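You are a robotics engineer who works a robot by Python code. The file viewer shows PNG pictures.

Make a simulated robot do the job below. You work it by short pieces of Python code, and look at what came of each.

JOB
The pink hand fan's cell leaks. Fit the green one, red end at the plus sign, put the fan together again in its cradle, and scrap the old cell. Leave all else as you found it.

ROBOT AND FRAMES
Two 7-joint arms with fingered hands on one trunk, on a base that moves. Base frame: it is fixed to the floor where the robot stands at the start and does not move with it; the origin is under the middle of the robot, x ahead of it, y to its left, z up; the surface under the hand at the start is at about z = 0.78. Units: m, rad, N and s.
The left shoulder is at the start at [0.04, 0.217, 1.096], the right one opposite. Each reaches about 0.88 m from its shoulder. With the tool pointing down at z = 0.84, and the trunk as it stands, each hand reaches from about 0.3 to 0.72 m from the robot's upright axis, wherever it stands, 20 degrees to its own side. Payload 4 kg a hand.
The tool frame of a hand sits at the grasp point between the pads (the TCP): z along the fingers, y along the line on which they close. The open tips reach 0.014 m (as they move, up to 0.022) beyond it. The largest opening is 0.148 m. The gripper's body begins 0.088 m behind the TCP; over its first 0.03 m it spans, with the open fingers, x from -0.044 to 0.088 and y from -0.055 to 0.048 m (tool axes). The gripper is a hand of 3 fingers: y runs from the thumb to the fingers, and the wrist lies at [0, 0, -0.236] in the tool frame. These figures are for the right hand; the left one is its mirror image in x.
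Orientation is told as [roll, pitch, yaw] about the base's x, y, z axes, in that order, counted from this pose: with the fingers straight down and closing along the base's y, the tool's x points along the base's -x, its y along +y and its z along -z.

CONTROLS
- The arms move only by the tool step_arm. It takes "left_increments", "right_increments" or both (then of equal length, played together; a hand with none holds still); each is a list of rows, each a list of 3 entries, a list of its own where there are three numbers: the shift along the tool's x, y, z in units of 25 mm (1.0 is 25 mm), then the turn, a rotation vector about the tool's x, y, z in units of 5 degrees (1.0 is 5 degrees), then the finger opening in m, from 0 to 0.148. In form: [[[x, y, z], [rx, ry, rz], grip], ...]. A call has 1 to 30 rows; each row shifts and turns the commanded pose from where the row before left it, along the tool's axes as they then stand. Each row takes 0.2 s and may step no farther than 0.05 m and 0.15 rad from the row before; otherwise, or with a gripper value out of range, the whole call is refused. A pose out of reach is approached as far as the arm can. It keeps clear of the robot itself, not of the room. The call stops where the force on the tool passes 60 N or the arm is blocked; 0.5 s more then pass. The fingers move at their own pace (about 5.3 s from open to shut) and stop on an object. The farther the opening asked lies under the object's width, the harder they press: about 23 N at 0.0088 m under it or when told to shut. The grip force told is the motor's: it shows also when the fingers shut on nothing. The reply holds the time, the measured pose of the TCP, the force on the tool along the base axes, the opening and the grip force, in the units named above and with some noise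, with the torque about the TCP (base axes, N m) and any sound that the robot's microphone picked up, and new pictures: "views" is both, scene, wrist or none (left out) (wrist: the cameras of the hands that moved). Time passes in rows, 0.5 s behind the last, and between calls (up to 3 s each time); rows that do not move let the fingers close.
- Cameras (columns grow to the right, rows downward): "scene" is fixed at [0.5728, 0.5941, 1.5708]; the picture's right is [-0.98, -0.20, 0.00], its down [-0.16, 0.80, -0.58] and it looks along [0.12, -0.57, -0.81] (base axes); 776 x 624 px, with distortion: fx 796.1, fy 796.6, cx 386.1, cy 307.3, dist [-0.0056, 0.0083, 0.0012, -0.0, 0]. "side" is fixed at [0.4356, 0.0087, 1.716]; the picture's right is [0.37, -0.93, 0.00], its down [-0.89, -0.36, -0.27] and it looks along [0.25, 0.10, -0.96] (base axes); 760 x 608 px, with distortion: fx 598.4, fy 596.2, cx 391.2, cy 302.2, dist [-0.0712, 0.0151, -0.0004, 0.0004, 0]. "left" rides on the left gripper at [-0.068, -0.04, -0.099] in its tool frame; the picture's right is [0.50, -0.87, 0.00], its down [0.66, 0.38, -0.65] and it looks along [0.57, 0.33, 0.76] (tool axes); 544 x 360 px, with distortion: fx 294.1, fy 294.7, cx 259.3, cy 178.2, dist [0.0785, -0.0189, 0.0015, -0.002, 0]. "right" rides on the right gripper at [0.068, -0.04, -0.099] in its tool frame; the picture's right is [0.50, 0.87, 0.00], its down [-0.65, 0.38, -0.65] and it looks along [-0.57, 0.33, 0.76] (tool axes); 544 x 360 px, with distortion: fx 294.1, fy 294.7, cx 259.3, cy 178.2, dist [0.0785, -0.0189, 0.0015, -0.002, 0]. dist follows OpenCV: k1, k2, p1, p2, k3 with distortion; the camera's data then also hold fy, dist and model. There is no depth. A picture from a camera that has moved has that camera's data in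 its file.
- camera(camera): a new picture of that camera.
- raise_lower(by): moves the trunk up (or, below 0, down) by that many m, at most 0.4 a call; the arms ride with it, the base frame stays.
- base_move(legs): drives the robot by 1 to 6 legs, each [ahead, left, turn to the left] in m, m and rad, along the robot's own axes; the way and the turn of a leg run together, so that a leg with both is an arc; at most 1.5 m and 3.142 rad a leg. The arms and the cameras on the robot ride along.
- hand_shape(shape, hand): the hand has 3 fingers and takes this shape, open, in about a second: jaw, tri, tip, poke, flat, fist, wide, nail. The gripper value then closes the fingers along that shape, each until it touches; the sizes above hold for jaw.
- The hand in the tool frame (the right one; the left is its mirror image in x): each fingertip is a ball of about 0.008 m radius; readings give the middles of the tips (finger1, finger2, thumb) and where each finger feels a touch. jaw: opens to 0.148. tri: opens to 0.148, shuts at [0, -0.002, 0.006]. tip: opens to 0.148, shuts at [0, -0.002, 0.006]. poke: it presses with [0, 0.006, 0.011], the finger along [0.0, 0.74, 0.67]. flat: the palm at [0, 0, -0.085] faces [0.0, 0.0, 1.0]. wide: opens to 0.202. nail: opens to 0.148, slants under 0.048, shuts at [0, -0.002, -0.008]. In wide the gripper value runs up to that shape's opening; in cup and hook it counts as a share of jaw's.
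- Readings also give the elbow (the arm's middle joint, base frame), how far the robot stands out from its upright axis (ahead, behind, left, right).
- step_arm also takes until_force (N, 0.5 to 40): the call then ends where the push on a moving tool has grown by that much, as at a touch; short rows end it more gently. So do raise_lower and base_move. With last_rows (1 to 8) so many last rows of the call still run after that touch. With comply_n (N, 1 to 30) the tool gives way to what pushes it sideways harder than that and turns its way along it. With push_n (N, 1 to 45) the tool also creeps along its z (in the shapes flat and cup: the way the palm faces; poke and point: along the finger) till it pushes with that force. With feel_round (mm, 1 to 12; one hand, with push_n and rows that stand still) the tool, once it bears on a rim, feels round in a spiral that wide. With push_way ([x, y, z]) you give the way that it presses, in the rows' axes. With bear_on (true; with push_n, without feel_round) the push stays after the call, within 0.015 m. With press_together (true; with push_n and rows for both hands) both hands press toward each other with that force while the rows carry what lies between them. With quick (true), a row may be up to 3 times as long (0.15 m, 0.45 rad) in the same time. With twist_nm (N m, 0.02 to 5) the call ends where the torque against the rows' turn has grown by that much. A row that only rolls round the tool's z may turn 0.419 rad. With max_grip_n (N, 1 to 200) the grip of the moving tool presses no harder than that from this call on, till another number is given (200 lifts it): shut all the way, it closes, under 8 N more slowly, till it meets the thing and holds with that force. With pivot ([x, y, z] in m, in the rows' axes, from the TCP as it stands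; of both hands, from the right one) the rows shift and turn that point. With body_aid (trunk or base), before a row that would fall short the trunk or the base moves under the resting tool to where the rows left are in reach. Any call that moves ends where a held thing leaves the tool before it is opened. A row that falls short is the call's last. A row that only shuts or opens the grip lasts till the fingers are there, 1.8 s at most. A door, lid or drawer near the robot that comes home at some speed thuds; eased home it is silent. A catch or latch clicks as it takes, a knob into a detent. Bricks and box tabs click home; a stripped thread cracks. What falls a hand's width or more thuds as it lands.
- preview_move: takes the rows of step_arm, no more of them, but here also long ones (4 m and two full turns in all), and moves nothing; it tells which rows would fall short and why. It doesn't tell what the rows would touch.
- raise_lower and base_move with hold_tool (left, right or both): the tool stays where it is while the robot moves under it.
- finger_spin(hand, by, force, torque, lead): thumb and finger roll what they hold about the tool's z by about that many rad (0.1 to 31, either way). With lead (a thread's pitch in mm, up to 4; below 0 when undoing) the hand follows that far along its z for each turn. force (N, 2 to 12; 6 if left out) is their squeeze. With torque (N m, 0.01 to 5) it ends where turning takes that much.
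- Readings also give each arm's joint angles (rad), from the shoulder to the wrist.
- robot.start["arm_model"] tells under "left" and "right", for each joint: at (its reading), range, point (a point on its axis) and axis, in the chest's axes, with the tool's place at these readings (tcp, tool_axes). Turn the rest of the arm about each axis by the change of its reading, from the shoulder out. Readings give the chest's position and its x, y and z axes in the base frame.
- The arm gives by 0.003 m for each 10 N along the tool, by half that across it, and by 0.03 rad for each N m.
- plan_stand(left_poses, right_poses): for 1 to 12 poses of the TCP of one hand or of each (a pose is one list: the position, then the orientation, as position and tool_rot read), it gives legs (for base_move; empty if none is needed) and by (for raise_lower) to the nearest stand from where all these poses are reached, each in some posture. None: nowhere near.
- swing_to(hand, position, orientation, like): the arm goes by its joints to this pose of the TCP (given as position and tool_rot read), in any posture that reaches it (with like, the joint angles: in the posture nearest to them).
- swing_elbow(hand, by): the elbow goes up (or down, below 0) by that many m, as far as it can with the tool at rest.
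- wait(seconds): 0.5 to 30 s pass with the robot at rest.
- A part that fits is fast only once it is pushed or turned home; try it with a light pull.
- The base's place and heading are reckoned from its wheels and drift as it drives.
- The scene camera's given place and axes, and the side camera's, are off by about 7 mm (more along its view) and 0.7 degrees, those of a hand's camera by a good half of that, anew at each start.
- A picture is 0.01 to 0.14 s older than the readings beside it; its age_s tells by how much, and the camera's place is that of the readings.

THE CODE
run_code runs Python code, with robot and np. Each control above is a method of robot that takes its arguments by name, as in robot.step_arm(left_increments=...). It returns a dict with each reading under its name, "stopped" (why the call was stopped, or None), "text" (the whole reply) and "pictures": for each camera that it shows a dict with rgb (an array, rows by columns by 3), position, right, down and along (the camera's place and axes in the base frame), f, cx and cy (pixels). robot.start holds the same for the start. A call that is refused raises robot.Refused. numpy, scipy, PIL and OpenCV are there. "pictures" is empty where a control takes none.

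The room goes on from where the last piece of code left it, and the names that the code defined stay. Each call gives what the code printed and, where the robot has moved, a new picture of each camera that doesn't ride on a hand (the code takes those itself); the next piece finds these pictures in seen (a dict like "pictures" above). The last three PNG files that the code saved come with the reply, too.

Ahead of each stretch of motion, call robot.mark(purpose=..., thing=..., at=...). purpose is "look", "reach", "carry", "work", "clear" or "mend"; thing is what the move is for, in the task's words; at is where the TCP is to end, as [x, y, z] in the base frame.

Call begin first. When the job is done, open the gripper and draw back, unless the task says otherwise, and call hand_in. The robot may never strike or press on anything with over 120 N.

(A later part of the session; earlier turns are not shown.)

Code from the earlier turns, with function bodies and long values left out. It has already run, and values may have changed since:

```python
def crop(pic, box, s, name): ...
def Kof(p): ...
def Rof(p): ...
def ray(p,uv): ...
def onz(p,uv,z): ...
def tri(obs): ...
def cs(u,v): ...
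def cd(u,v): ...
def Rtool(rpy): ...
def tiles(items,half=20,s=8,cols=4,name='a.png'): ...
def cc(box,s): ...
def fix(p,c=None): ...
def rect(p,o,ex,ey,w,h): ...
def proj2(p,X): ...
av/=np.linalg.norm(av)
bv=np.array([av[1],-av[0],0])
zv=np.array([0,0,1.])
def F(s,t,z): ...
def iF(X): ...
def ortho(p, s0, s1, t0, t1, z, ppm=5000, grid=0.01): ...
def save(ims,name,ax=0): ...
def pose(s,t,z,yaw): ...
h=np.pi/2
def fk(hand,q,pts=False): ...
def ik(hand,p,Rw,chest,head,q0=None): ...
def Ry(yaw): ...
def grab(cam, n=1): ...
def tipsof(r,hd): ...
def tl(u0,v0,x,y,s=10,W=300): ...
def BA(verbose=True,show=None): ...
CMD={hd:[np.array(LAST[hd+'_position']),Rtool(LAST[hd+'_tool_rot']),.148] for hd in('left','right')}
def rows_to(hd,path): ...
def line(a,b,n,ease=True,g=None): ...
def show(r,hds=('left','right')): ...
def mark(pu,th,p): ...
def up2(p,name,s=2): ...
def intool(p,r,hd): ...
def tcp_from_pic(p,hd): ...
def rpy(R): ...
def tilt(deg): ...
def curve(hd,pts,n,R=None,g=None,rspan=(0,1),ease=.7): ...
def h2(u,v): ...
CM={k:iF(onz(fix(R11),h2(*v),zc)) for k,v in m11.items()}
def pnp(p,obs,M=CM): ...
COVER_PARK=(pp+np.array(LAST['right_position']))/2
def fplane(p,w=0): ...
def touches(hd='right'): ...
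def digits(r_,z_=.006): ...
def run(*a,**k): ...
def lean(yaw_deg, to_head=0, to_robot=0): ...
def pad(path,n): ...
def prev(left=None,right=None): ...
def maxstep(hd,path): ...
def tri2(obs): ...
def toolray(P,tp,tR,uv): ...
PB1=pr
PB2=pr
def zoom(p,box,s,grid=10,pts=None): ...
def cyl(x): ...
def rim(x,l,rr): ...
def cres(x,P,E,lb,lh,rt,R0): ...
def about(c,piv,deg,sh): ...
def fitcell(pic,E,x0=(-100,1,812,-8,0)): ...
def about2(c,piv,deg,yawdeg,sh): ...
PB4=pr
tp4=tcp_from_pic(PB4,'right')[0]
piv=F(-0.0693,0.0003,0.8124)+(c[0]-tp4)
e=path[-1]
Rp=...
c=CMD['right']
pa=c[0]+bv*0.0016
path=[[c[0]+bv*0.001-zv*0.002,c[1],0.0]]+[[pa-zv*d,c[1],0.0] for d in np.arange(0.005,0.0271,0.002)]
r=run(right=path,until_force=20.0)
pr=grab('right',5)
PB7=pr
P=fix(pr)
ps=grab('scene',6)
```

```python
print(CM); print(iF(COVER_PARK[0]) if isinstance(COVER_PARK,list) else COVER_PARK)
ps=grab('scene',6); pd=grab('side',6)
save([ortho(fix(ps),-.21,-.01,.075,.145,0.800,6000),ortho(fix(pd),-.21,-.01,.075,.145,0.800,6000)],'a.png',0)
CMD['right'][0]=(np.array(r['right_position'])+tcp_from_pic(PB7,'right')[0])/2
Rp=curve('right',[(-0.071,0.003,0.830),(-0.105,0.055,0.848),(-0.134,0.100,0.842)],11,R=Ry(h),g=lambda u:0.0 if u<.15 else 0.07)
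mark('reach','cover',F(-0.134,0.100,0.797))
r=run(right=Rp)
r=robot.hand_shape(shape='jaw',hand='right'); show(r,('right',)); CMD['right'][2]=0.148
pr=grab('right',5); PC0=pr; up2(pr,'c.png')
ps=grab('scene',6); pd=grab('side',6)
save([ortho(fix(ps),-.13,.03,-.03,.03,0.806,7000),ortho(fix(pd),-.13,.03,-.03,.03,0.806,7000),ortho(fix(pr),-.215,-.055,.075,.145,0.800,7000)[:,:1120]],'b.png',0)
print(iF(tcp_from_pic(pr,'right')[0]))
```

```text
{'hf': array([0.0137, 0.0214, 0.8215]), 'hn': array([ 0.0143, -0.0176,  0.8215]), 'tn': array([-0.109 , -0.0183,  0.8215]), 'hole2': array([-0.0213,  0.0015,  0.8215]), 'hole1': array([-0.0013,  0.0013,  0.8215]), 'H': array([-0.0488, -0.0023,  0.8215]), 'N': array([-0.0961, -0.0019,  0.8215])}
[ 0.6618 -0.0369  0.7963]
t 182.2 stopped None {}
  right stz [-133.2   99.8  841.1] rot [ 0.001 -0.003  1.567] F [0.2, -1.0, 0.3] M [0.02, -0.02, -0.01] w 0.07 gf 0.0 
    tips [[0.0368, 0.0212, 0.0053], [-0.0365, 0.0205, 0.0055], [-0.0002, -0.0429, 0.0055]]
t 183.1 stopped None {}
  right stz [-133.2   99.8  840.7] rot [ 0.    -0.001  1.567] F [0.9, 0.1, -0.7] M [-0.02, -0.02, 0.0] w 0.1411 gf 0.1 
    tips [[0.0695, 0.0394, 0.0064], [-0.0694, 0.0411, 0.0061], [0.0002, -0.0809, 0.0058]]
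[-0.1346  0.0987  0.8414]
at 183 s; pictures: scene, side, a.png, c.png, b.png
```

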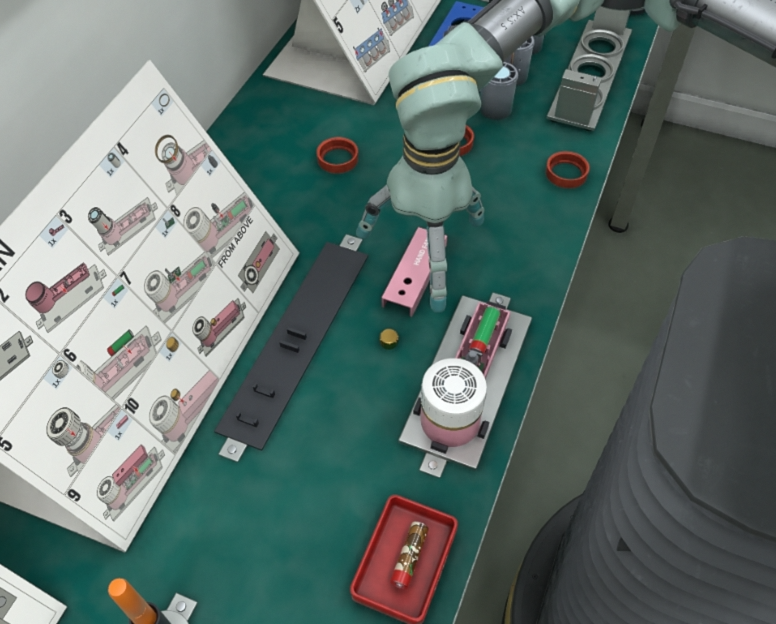

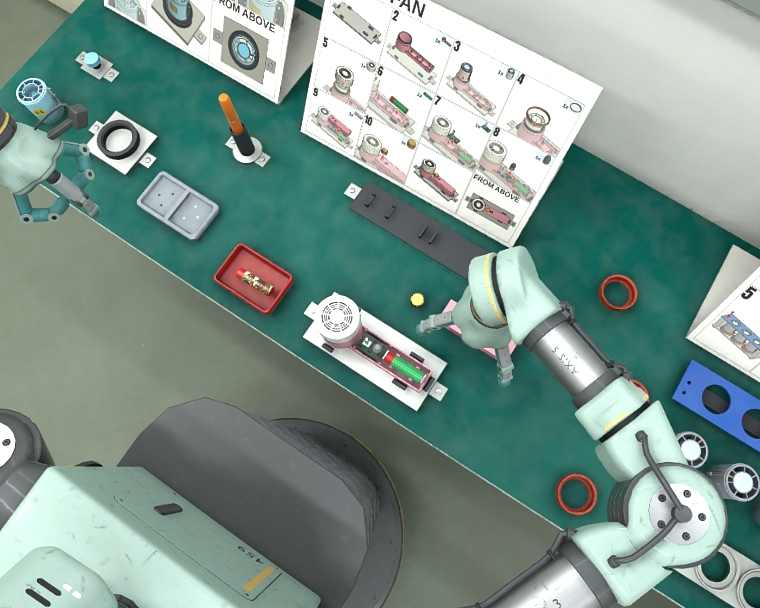

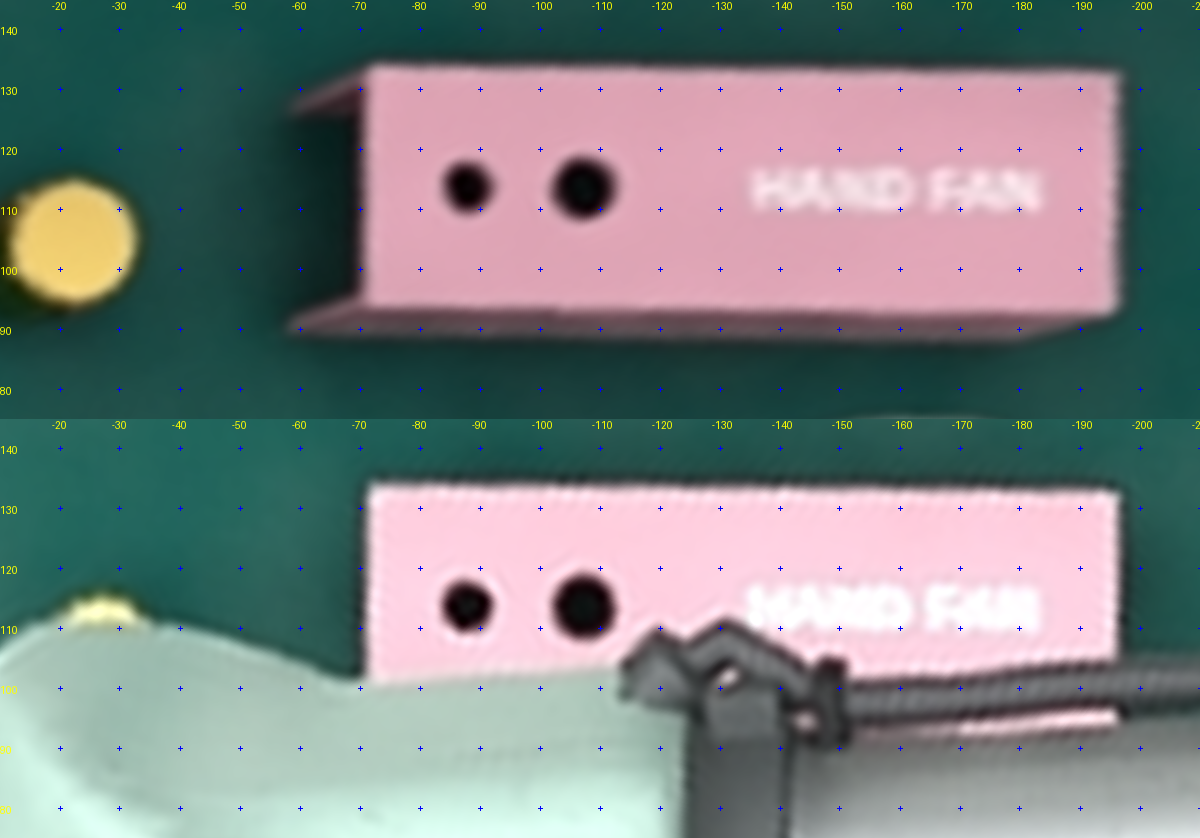

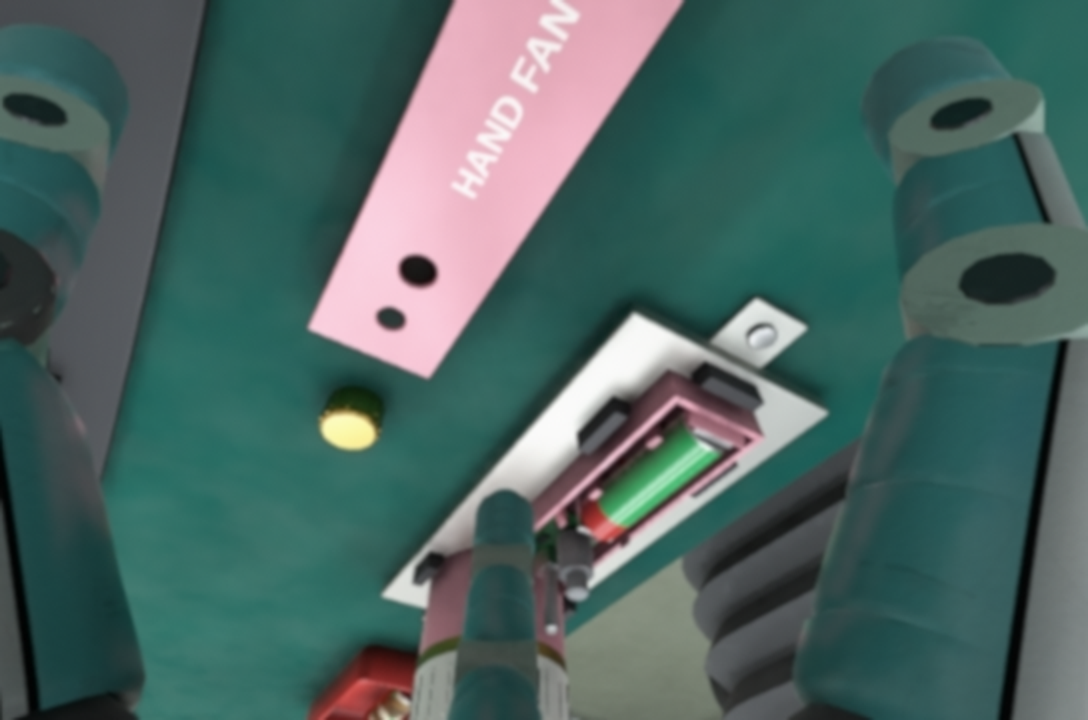

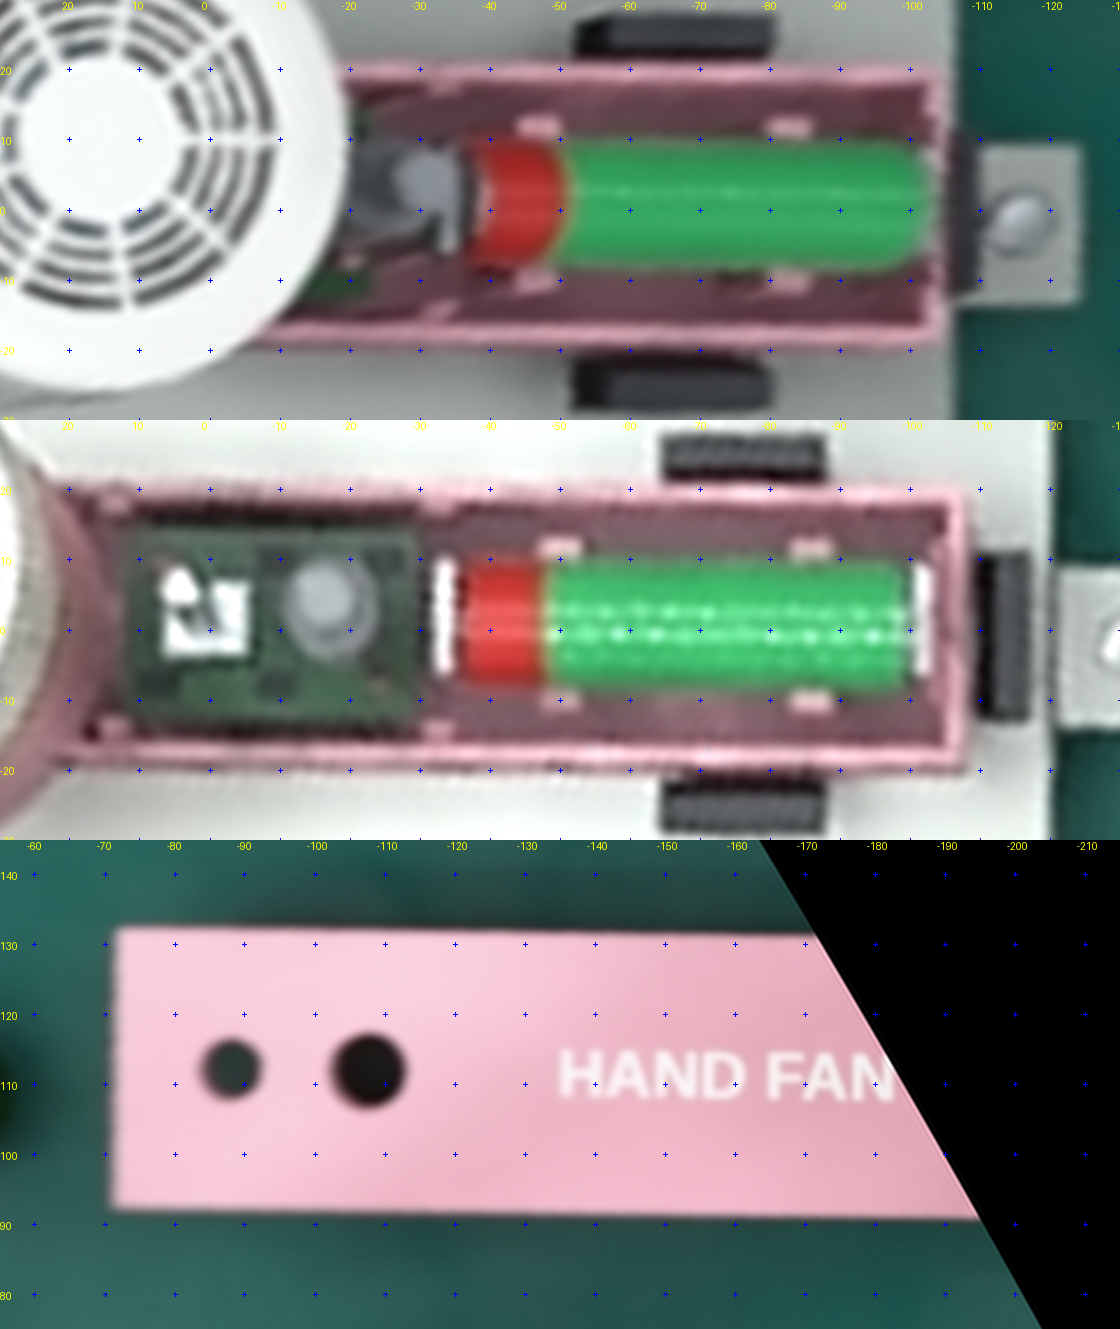

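```python
PS_OPEN,PD_OPEN=grab('scene',10),grab('side',10)
D=fix(PD_OPEN)
save([ortho(D,-.035,.095,-.045,.05,0.830,7000,grid=.005)],'a.png')
save([ortho(fix(PB2),-.035,.05,-.035,.035,0.830,8000,grid=.005),ortho(fix(PB1),-.035,.05,-.035,.035,0.830,8000,grid=.005)],'b.png',1)
save([zoom(PB2,(70,200,230,350),5),zoom(PB1,(70,190,230,340),5)],'c.png',1)
```

```text
at 183 s; pictures: a.png, b.png, c.png
```

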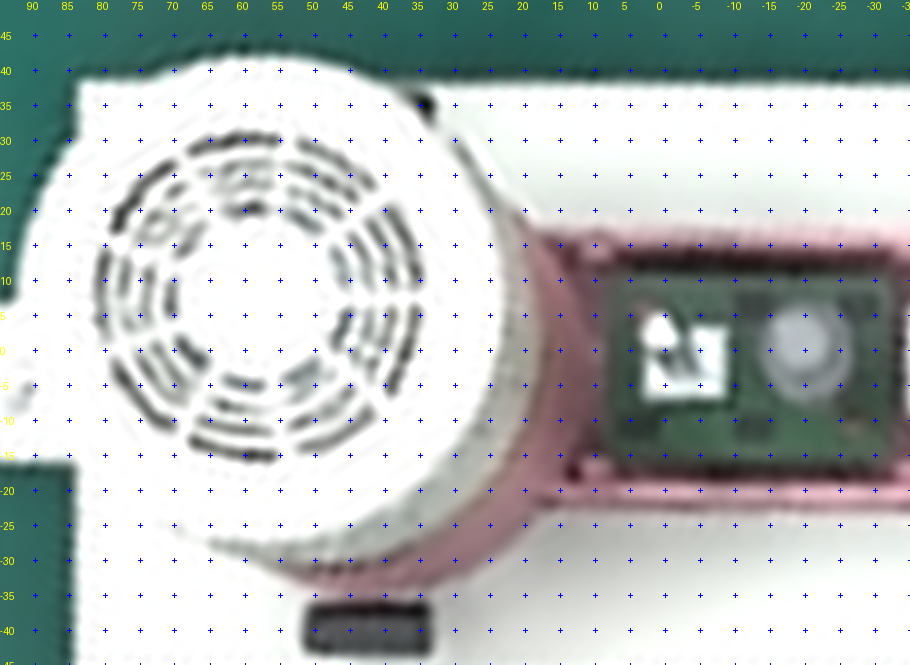

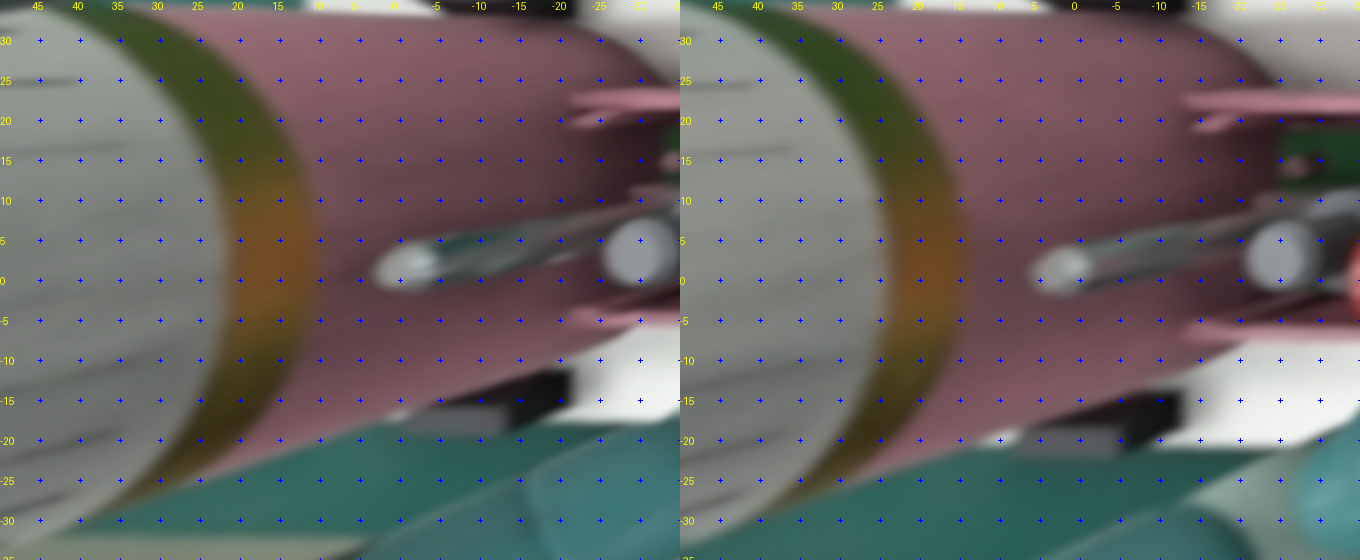

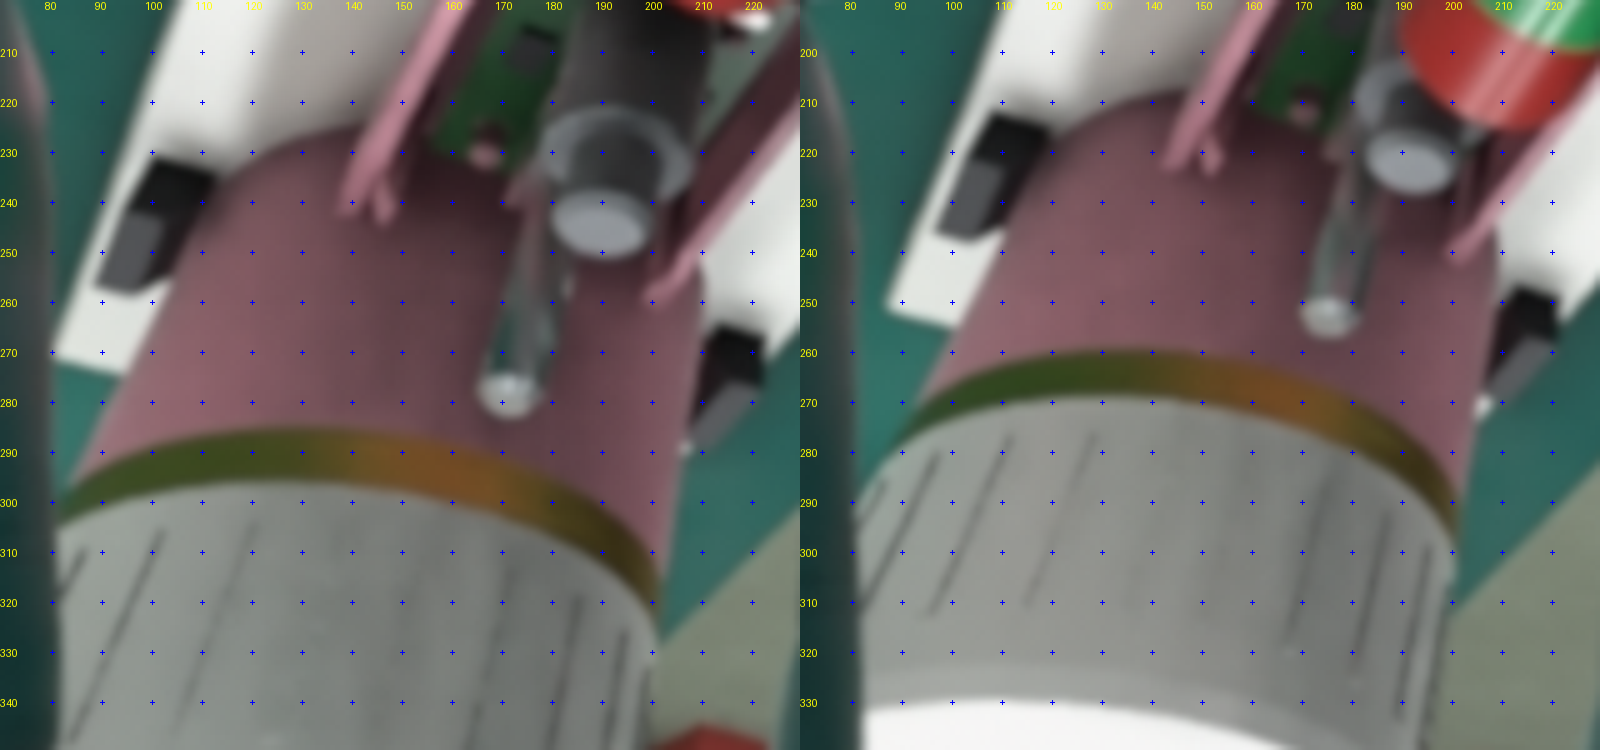

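```python
c=CMD['right']; RC=Ry(h-np.radians(0.6))
pg=c[0]+av*0.0003+bv*0.004; pg[2]=0.7983
mark('reach','cover',pg)
r=run(right=line(c,[pg,RC,0.070],14),max_grip_n=18)
r=run(right=[[pg,RC,0.048]]*2)
pr=grab('right',5); PC1=pr; up2(pr,'c.png')
save([ortho(fix(pr),-.215,-.055,.075,.145,0.800,7000)],'b.png',0)
print(iF(tcp_from_pic(pr,'right')[0]))
```

```text
t 186.7 stopped None {}
  right stz [-133.6  103.9  798.2] rot [ 0.003 -0.002  1.56 ] F [-0.4, 0.0, 0.0] M [0.0, -0.02, 0.01] w 0.0694 gf 0.0 
    tips [[0.0372, 0.0221, 0.006], [-0.0368, 0.0215, 0.0066], [0.0001, -0.0424, 0.0056]]
t 188.3 stopped None {'left_mean force': [0.09, -0.02, -0.06], 'right_mean force': [-0.06, 0.11, 0.03], 'right_touch': [[0.0195, 0.0114, 0.0046], [-0.0218, 0.0114, 0.0038], [0.0, -0.0291, 0.0056]]}
  right stz [-133.5  103.9  798.3] rot [0.001 0.    1.56 ] F [-1.0, -1.1, -0.1] M [-0.02, -0.01, 0.01] w 0.0478 gf 2.6 
    tips [[0.019, 0.0167, 0.004], [-0.0208, 0.0171, 0.0041], [0.0002, -0.0348, 0.0062]]
[-0.1352  0.1037  0.7972]
at 188 s; pictures: scene, side, c.png, b.png
```

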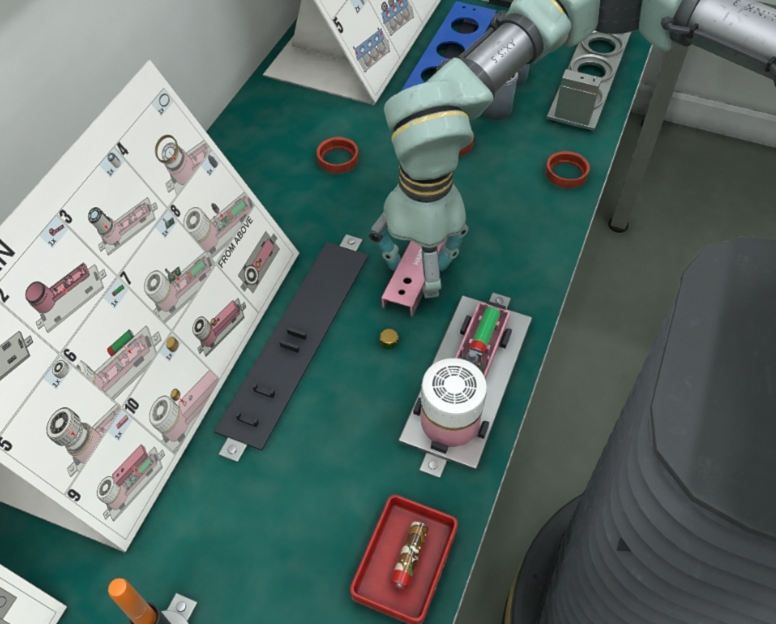

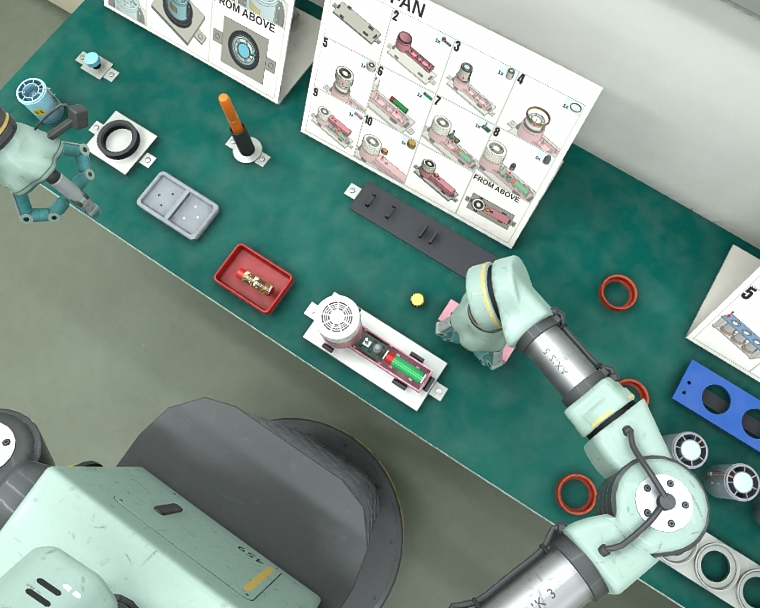

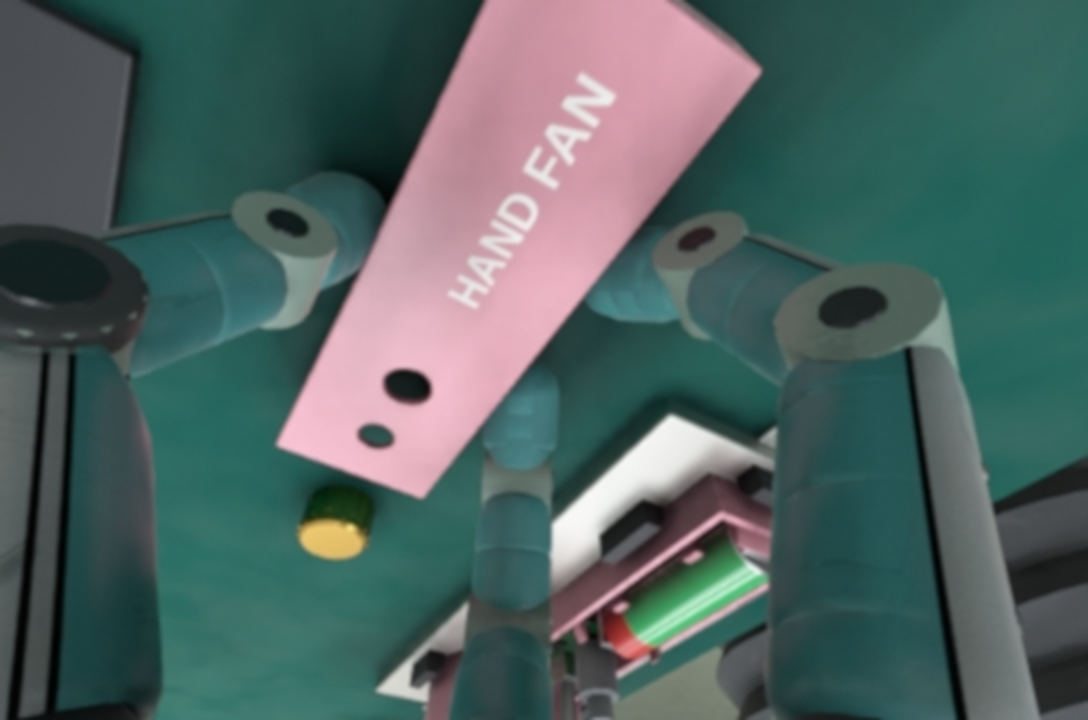

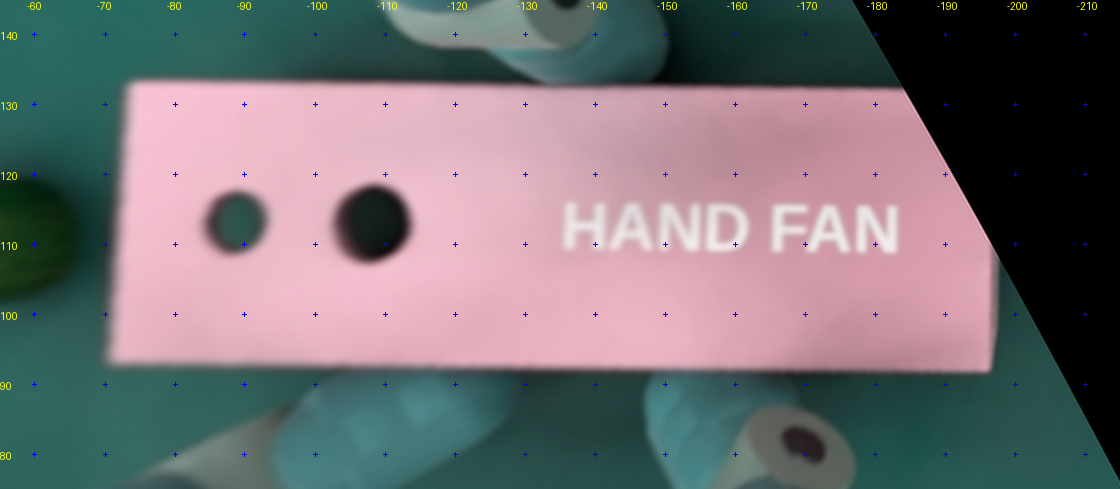

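```python
Rp=curve('right',[(-0.132,0.101,0.822),(-0.100,0.050,0.850),(-0.064,-0.004,0.850),(-0.0510,-0.0081,0.8365)],18,R=RC,ease=.85)
print(maxstep('right',Rp),[ (iF(p[0])*1000).round(0).tolist() for p in Rp])
mark('carry','cover',F(-0.0467,-0.0081,0.8195))
r=run(right=Rp)
pr=grab('right',5); PC2=pr; up2(pr,'c.png')
tp=tcp_from_pic(pr,'right')[0]; print(iF(tp))
save([ortho(fix(pr),-.13,.03,-.035,.035,tp[2]+.0028,7000),ortho(fix(pr),-.13,.03,-.035,.035,0.802,7000)],'b.png',0)
ps=grab('scene',6); pd=grab('side',6)
save([zoom(ps,(430,270,540,380),6),zoom(pd,(320,290,430,400),6)],'a.png',1)
```

```text
(np.float64(18.1), np.float64(0.0)) [[-134.0, 104.0, 801.0], [-134.0, 104.0, 805.0], [-133.0, 103.0, 811.0], [-133.0, 102.0, 818.0], [-131.0, 100.0, 825.0], [-127.0, 93.0, 833.0], [-120.0, 81.0, 841.0], [-111.0, 67.0, 847.0], [-102.0, 52.0, 850.0], [-93.0, 39.0, 850.0], [-85.0, 23.0, 850.0], [-77.0, 10.0, 850.0], [-70.0, 0.0, 850.0], [-63.0, -4.0, 850.0], [-59.0, -6.0, 847.0], [-55.0, -8.0, 842.0], [-52.0, -8.0, 838.0], [-51.0, -8.0, 836.0]]
t 192.8 stopped None {'right_touch': [[0.0252, 0.0121, 0.0061], [-0.0265, 0.0133, 0.0063], [0.0, -0.0286, 0.006]]}
  right stz [-50.5  -8.6 836.2] rot [ 0.003 -0.002  1.56 ] F [-0.3, -0.3, -0.2] M [-0.01, -0.01, 0.01] w 0.0483 gf 1.1 
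    tips [[0.0242, 0.0191, 0.0057], [-0.0263, 0.0183, 0.0049], [-0.0007, -0.0344, 0.0056]]
[-0.0521 -0.0081  0.8356]
at 193 s; pictures: scene, side, c.png, b.png, a.png
```

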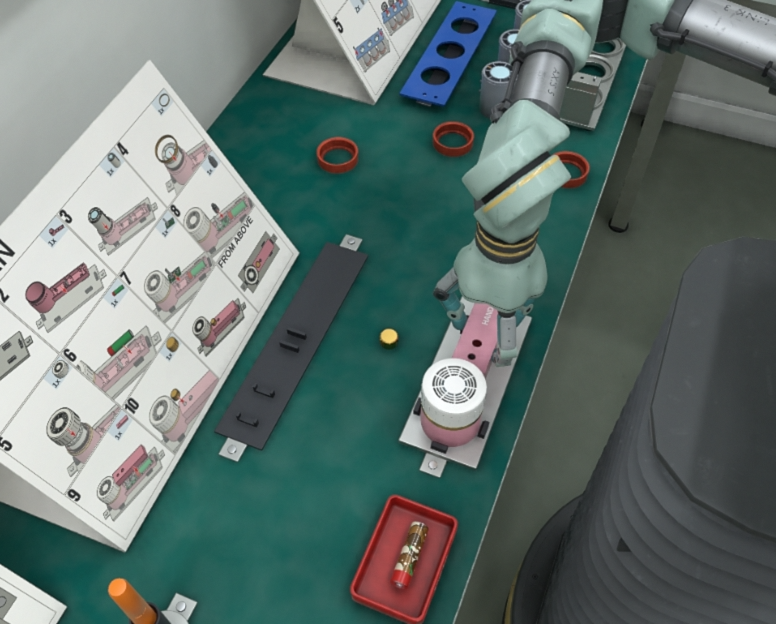

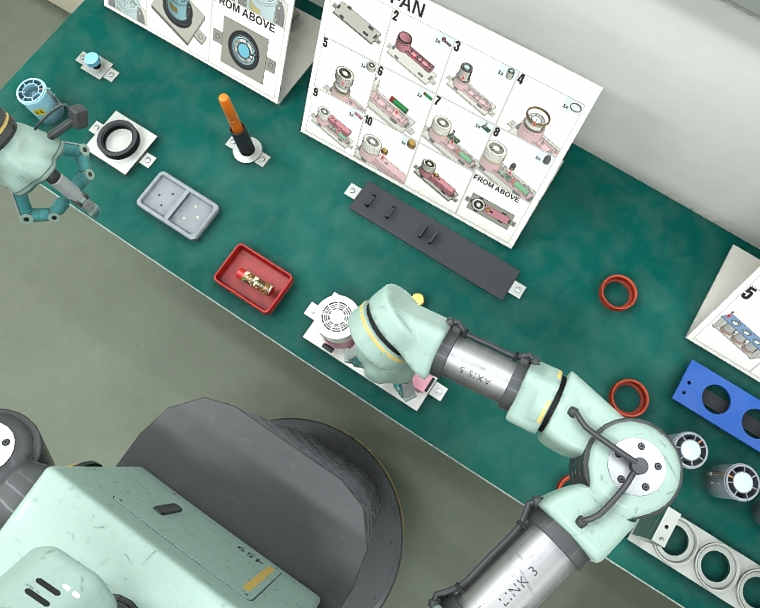

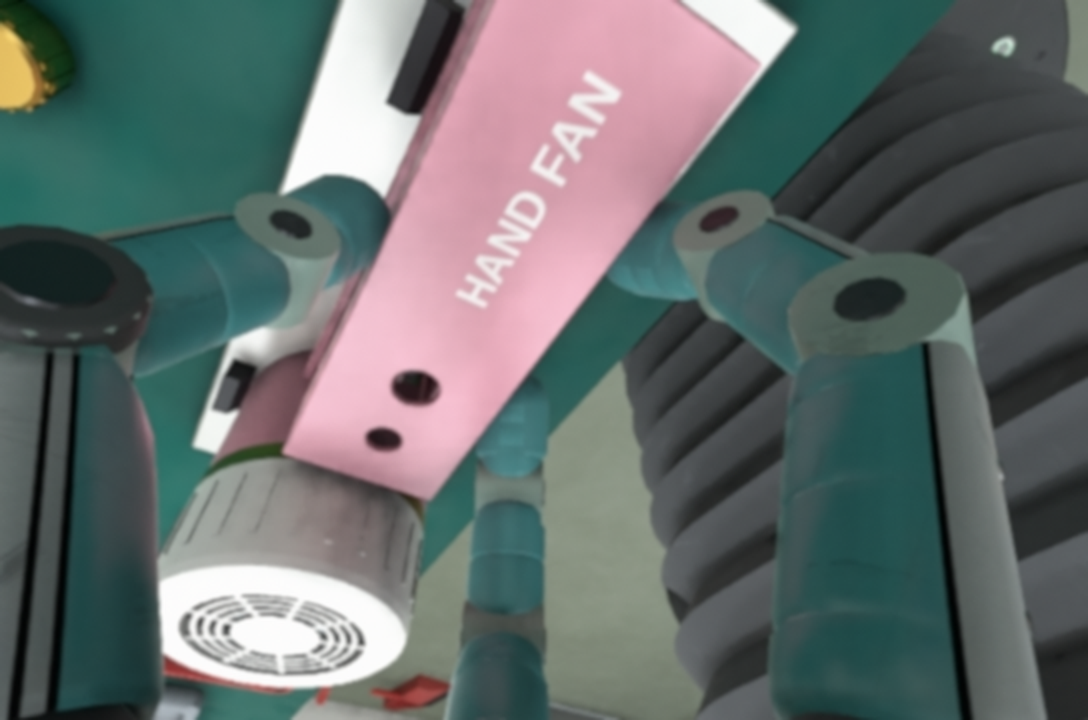

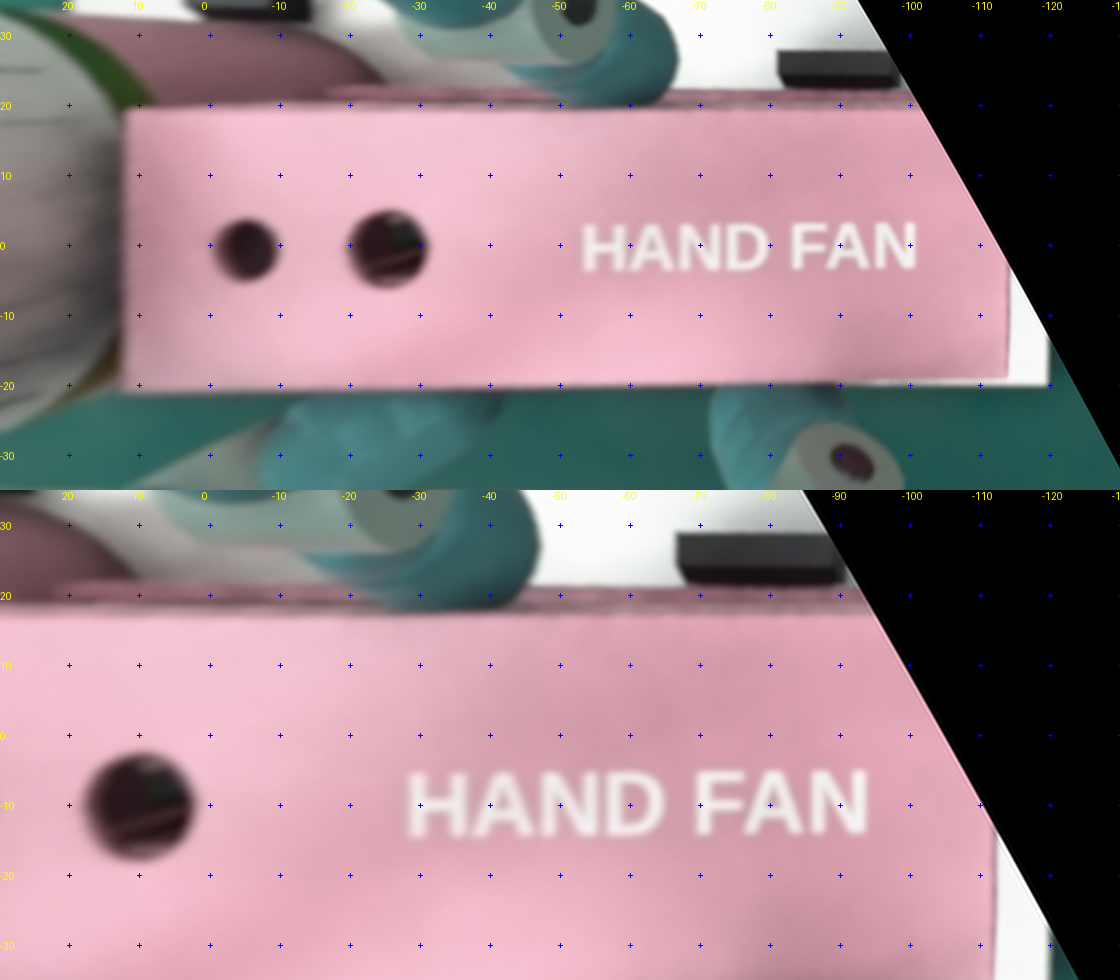

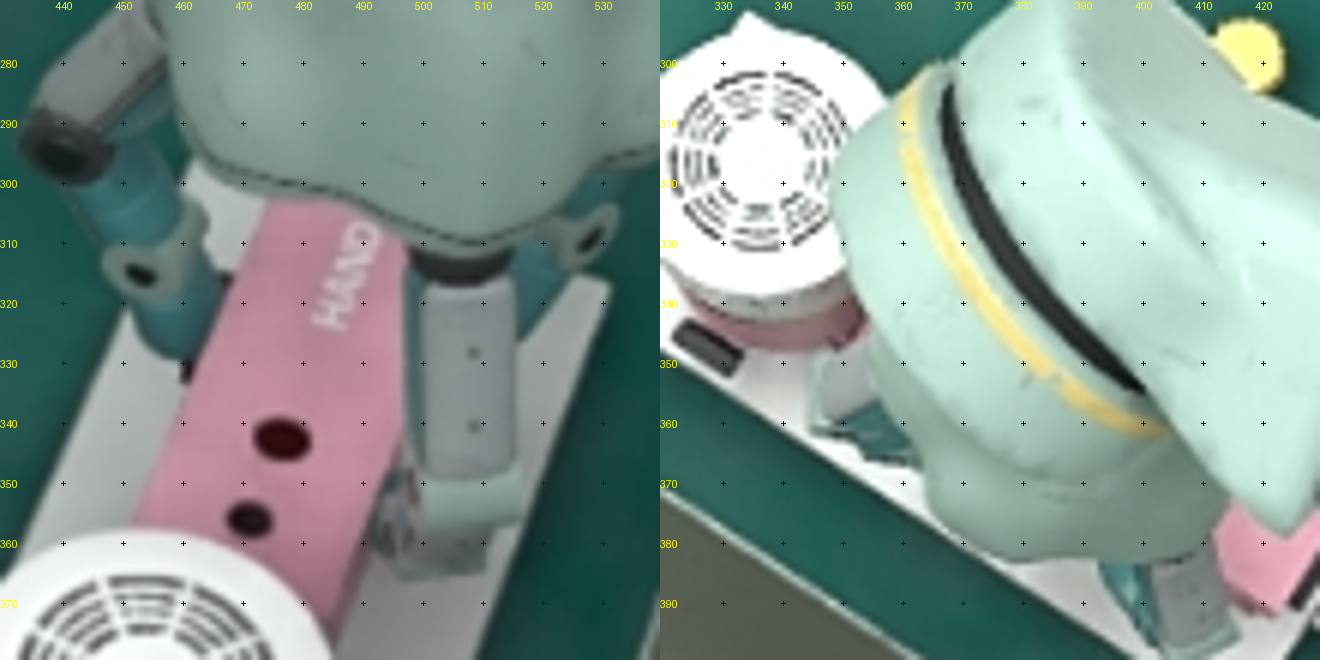

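```python
c=CMD['right']
r=run(right=[[c[0],c[1],0.040]],max_grip_n=18)
pr=grab('right',6); PC3=pr; up2(pr,'c.png')
tp=tcp_from_pic(pr,'right')[0]; print(iF(tp))
save([ortho(fix(pr),-.125,.025,-.03,.03,tp[2]+.0028,9000,grid=.005),ortho(fix(pr),-.125,.025,.0,.035,0.802,9000,grid=.005)],'b.png',0)
ps=grab('scene',6); pd=grab('side',6)
save([ortho(fix(pr),.01,.09,-.04,.04,0.865,7000,grid=.005),ortho(fix(ps),.01,.09,-.04,.04,0.865,7000,grid=.005),ortho(fix(PD_OPEN),.01,.09,-.04,.04,0.865,7000,grid=.005)],'a.png',1)
```

```text
t 193.8 stopped None {'left_mean force': [-0.08, -0.23, 0.07], 'right_mean force': [0.08, -0.1, -0.35], 'right_touch': [[0.0081, 0.0108, 0.0017], [-0.0089, 0.0104, 0.0029], [0.0002, -0.0294, 0.0057]]}
  right stz [-50.6  -8.4 836.2] rot [ 0.003 -0.002  1.56 ] F [-0.2, 0.8, -0.1] M [0.0, -0.01, -0.02] w 0.0416 gf 9.1 
    tips [[0.0084, 0.0164, 0.0002], [-0.0089, 0.0167, 0.0011], [-0.0003, -0.0339, 0.0076]]
[-0.0522 -0.008   0.8357]
at 194 s; pictures: scene, side, c.png, b.png, a.png
```

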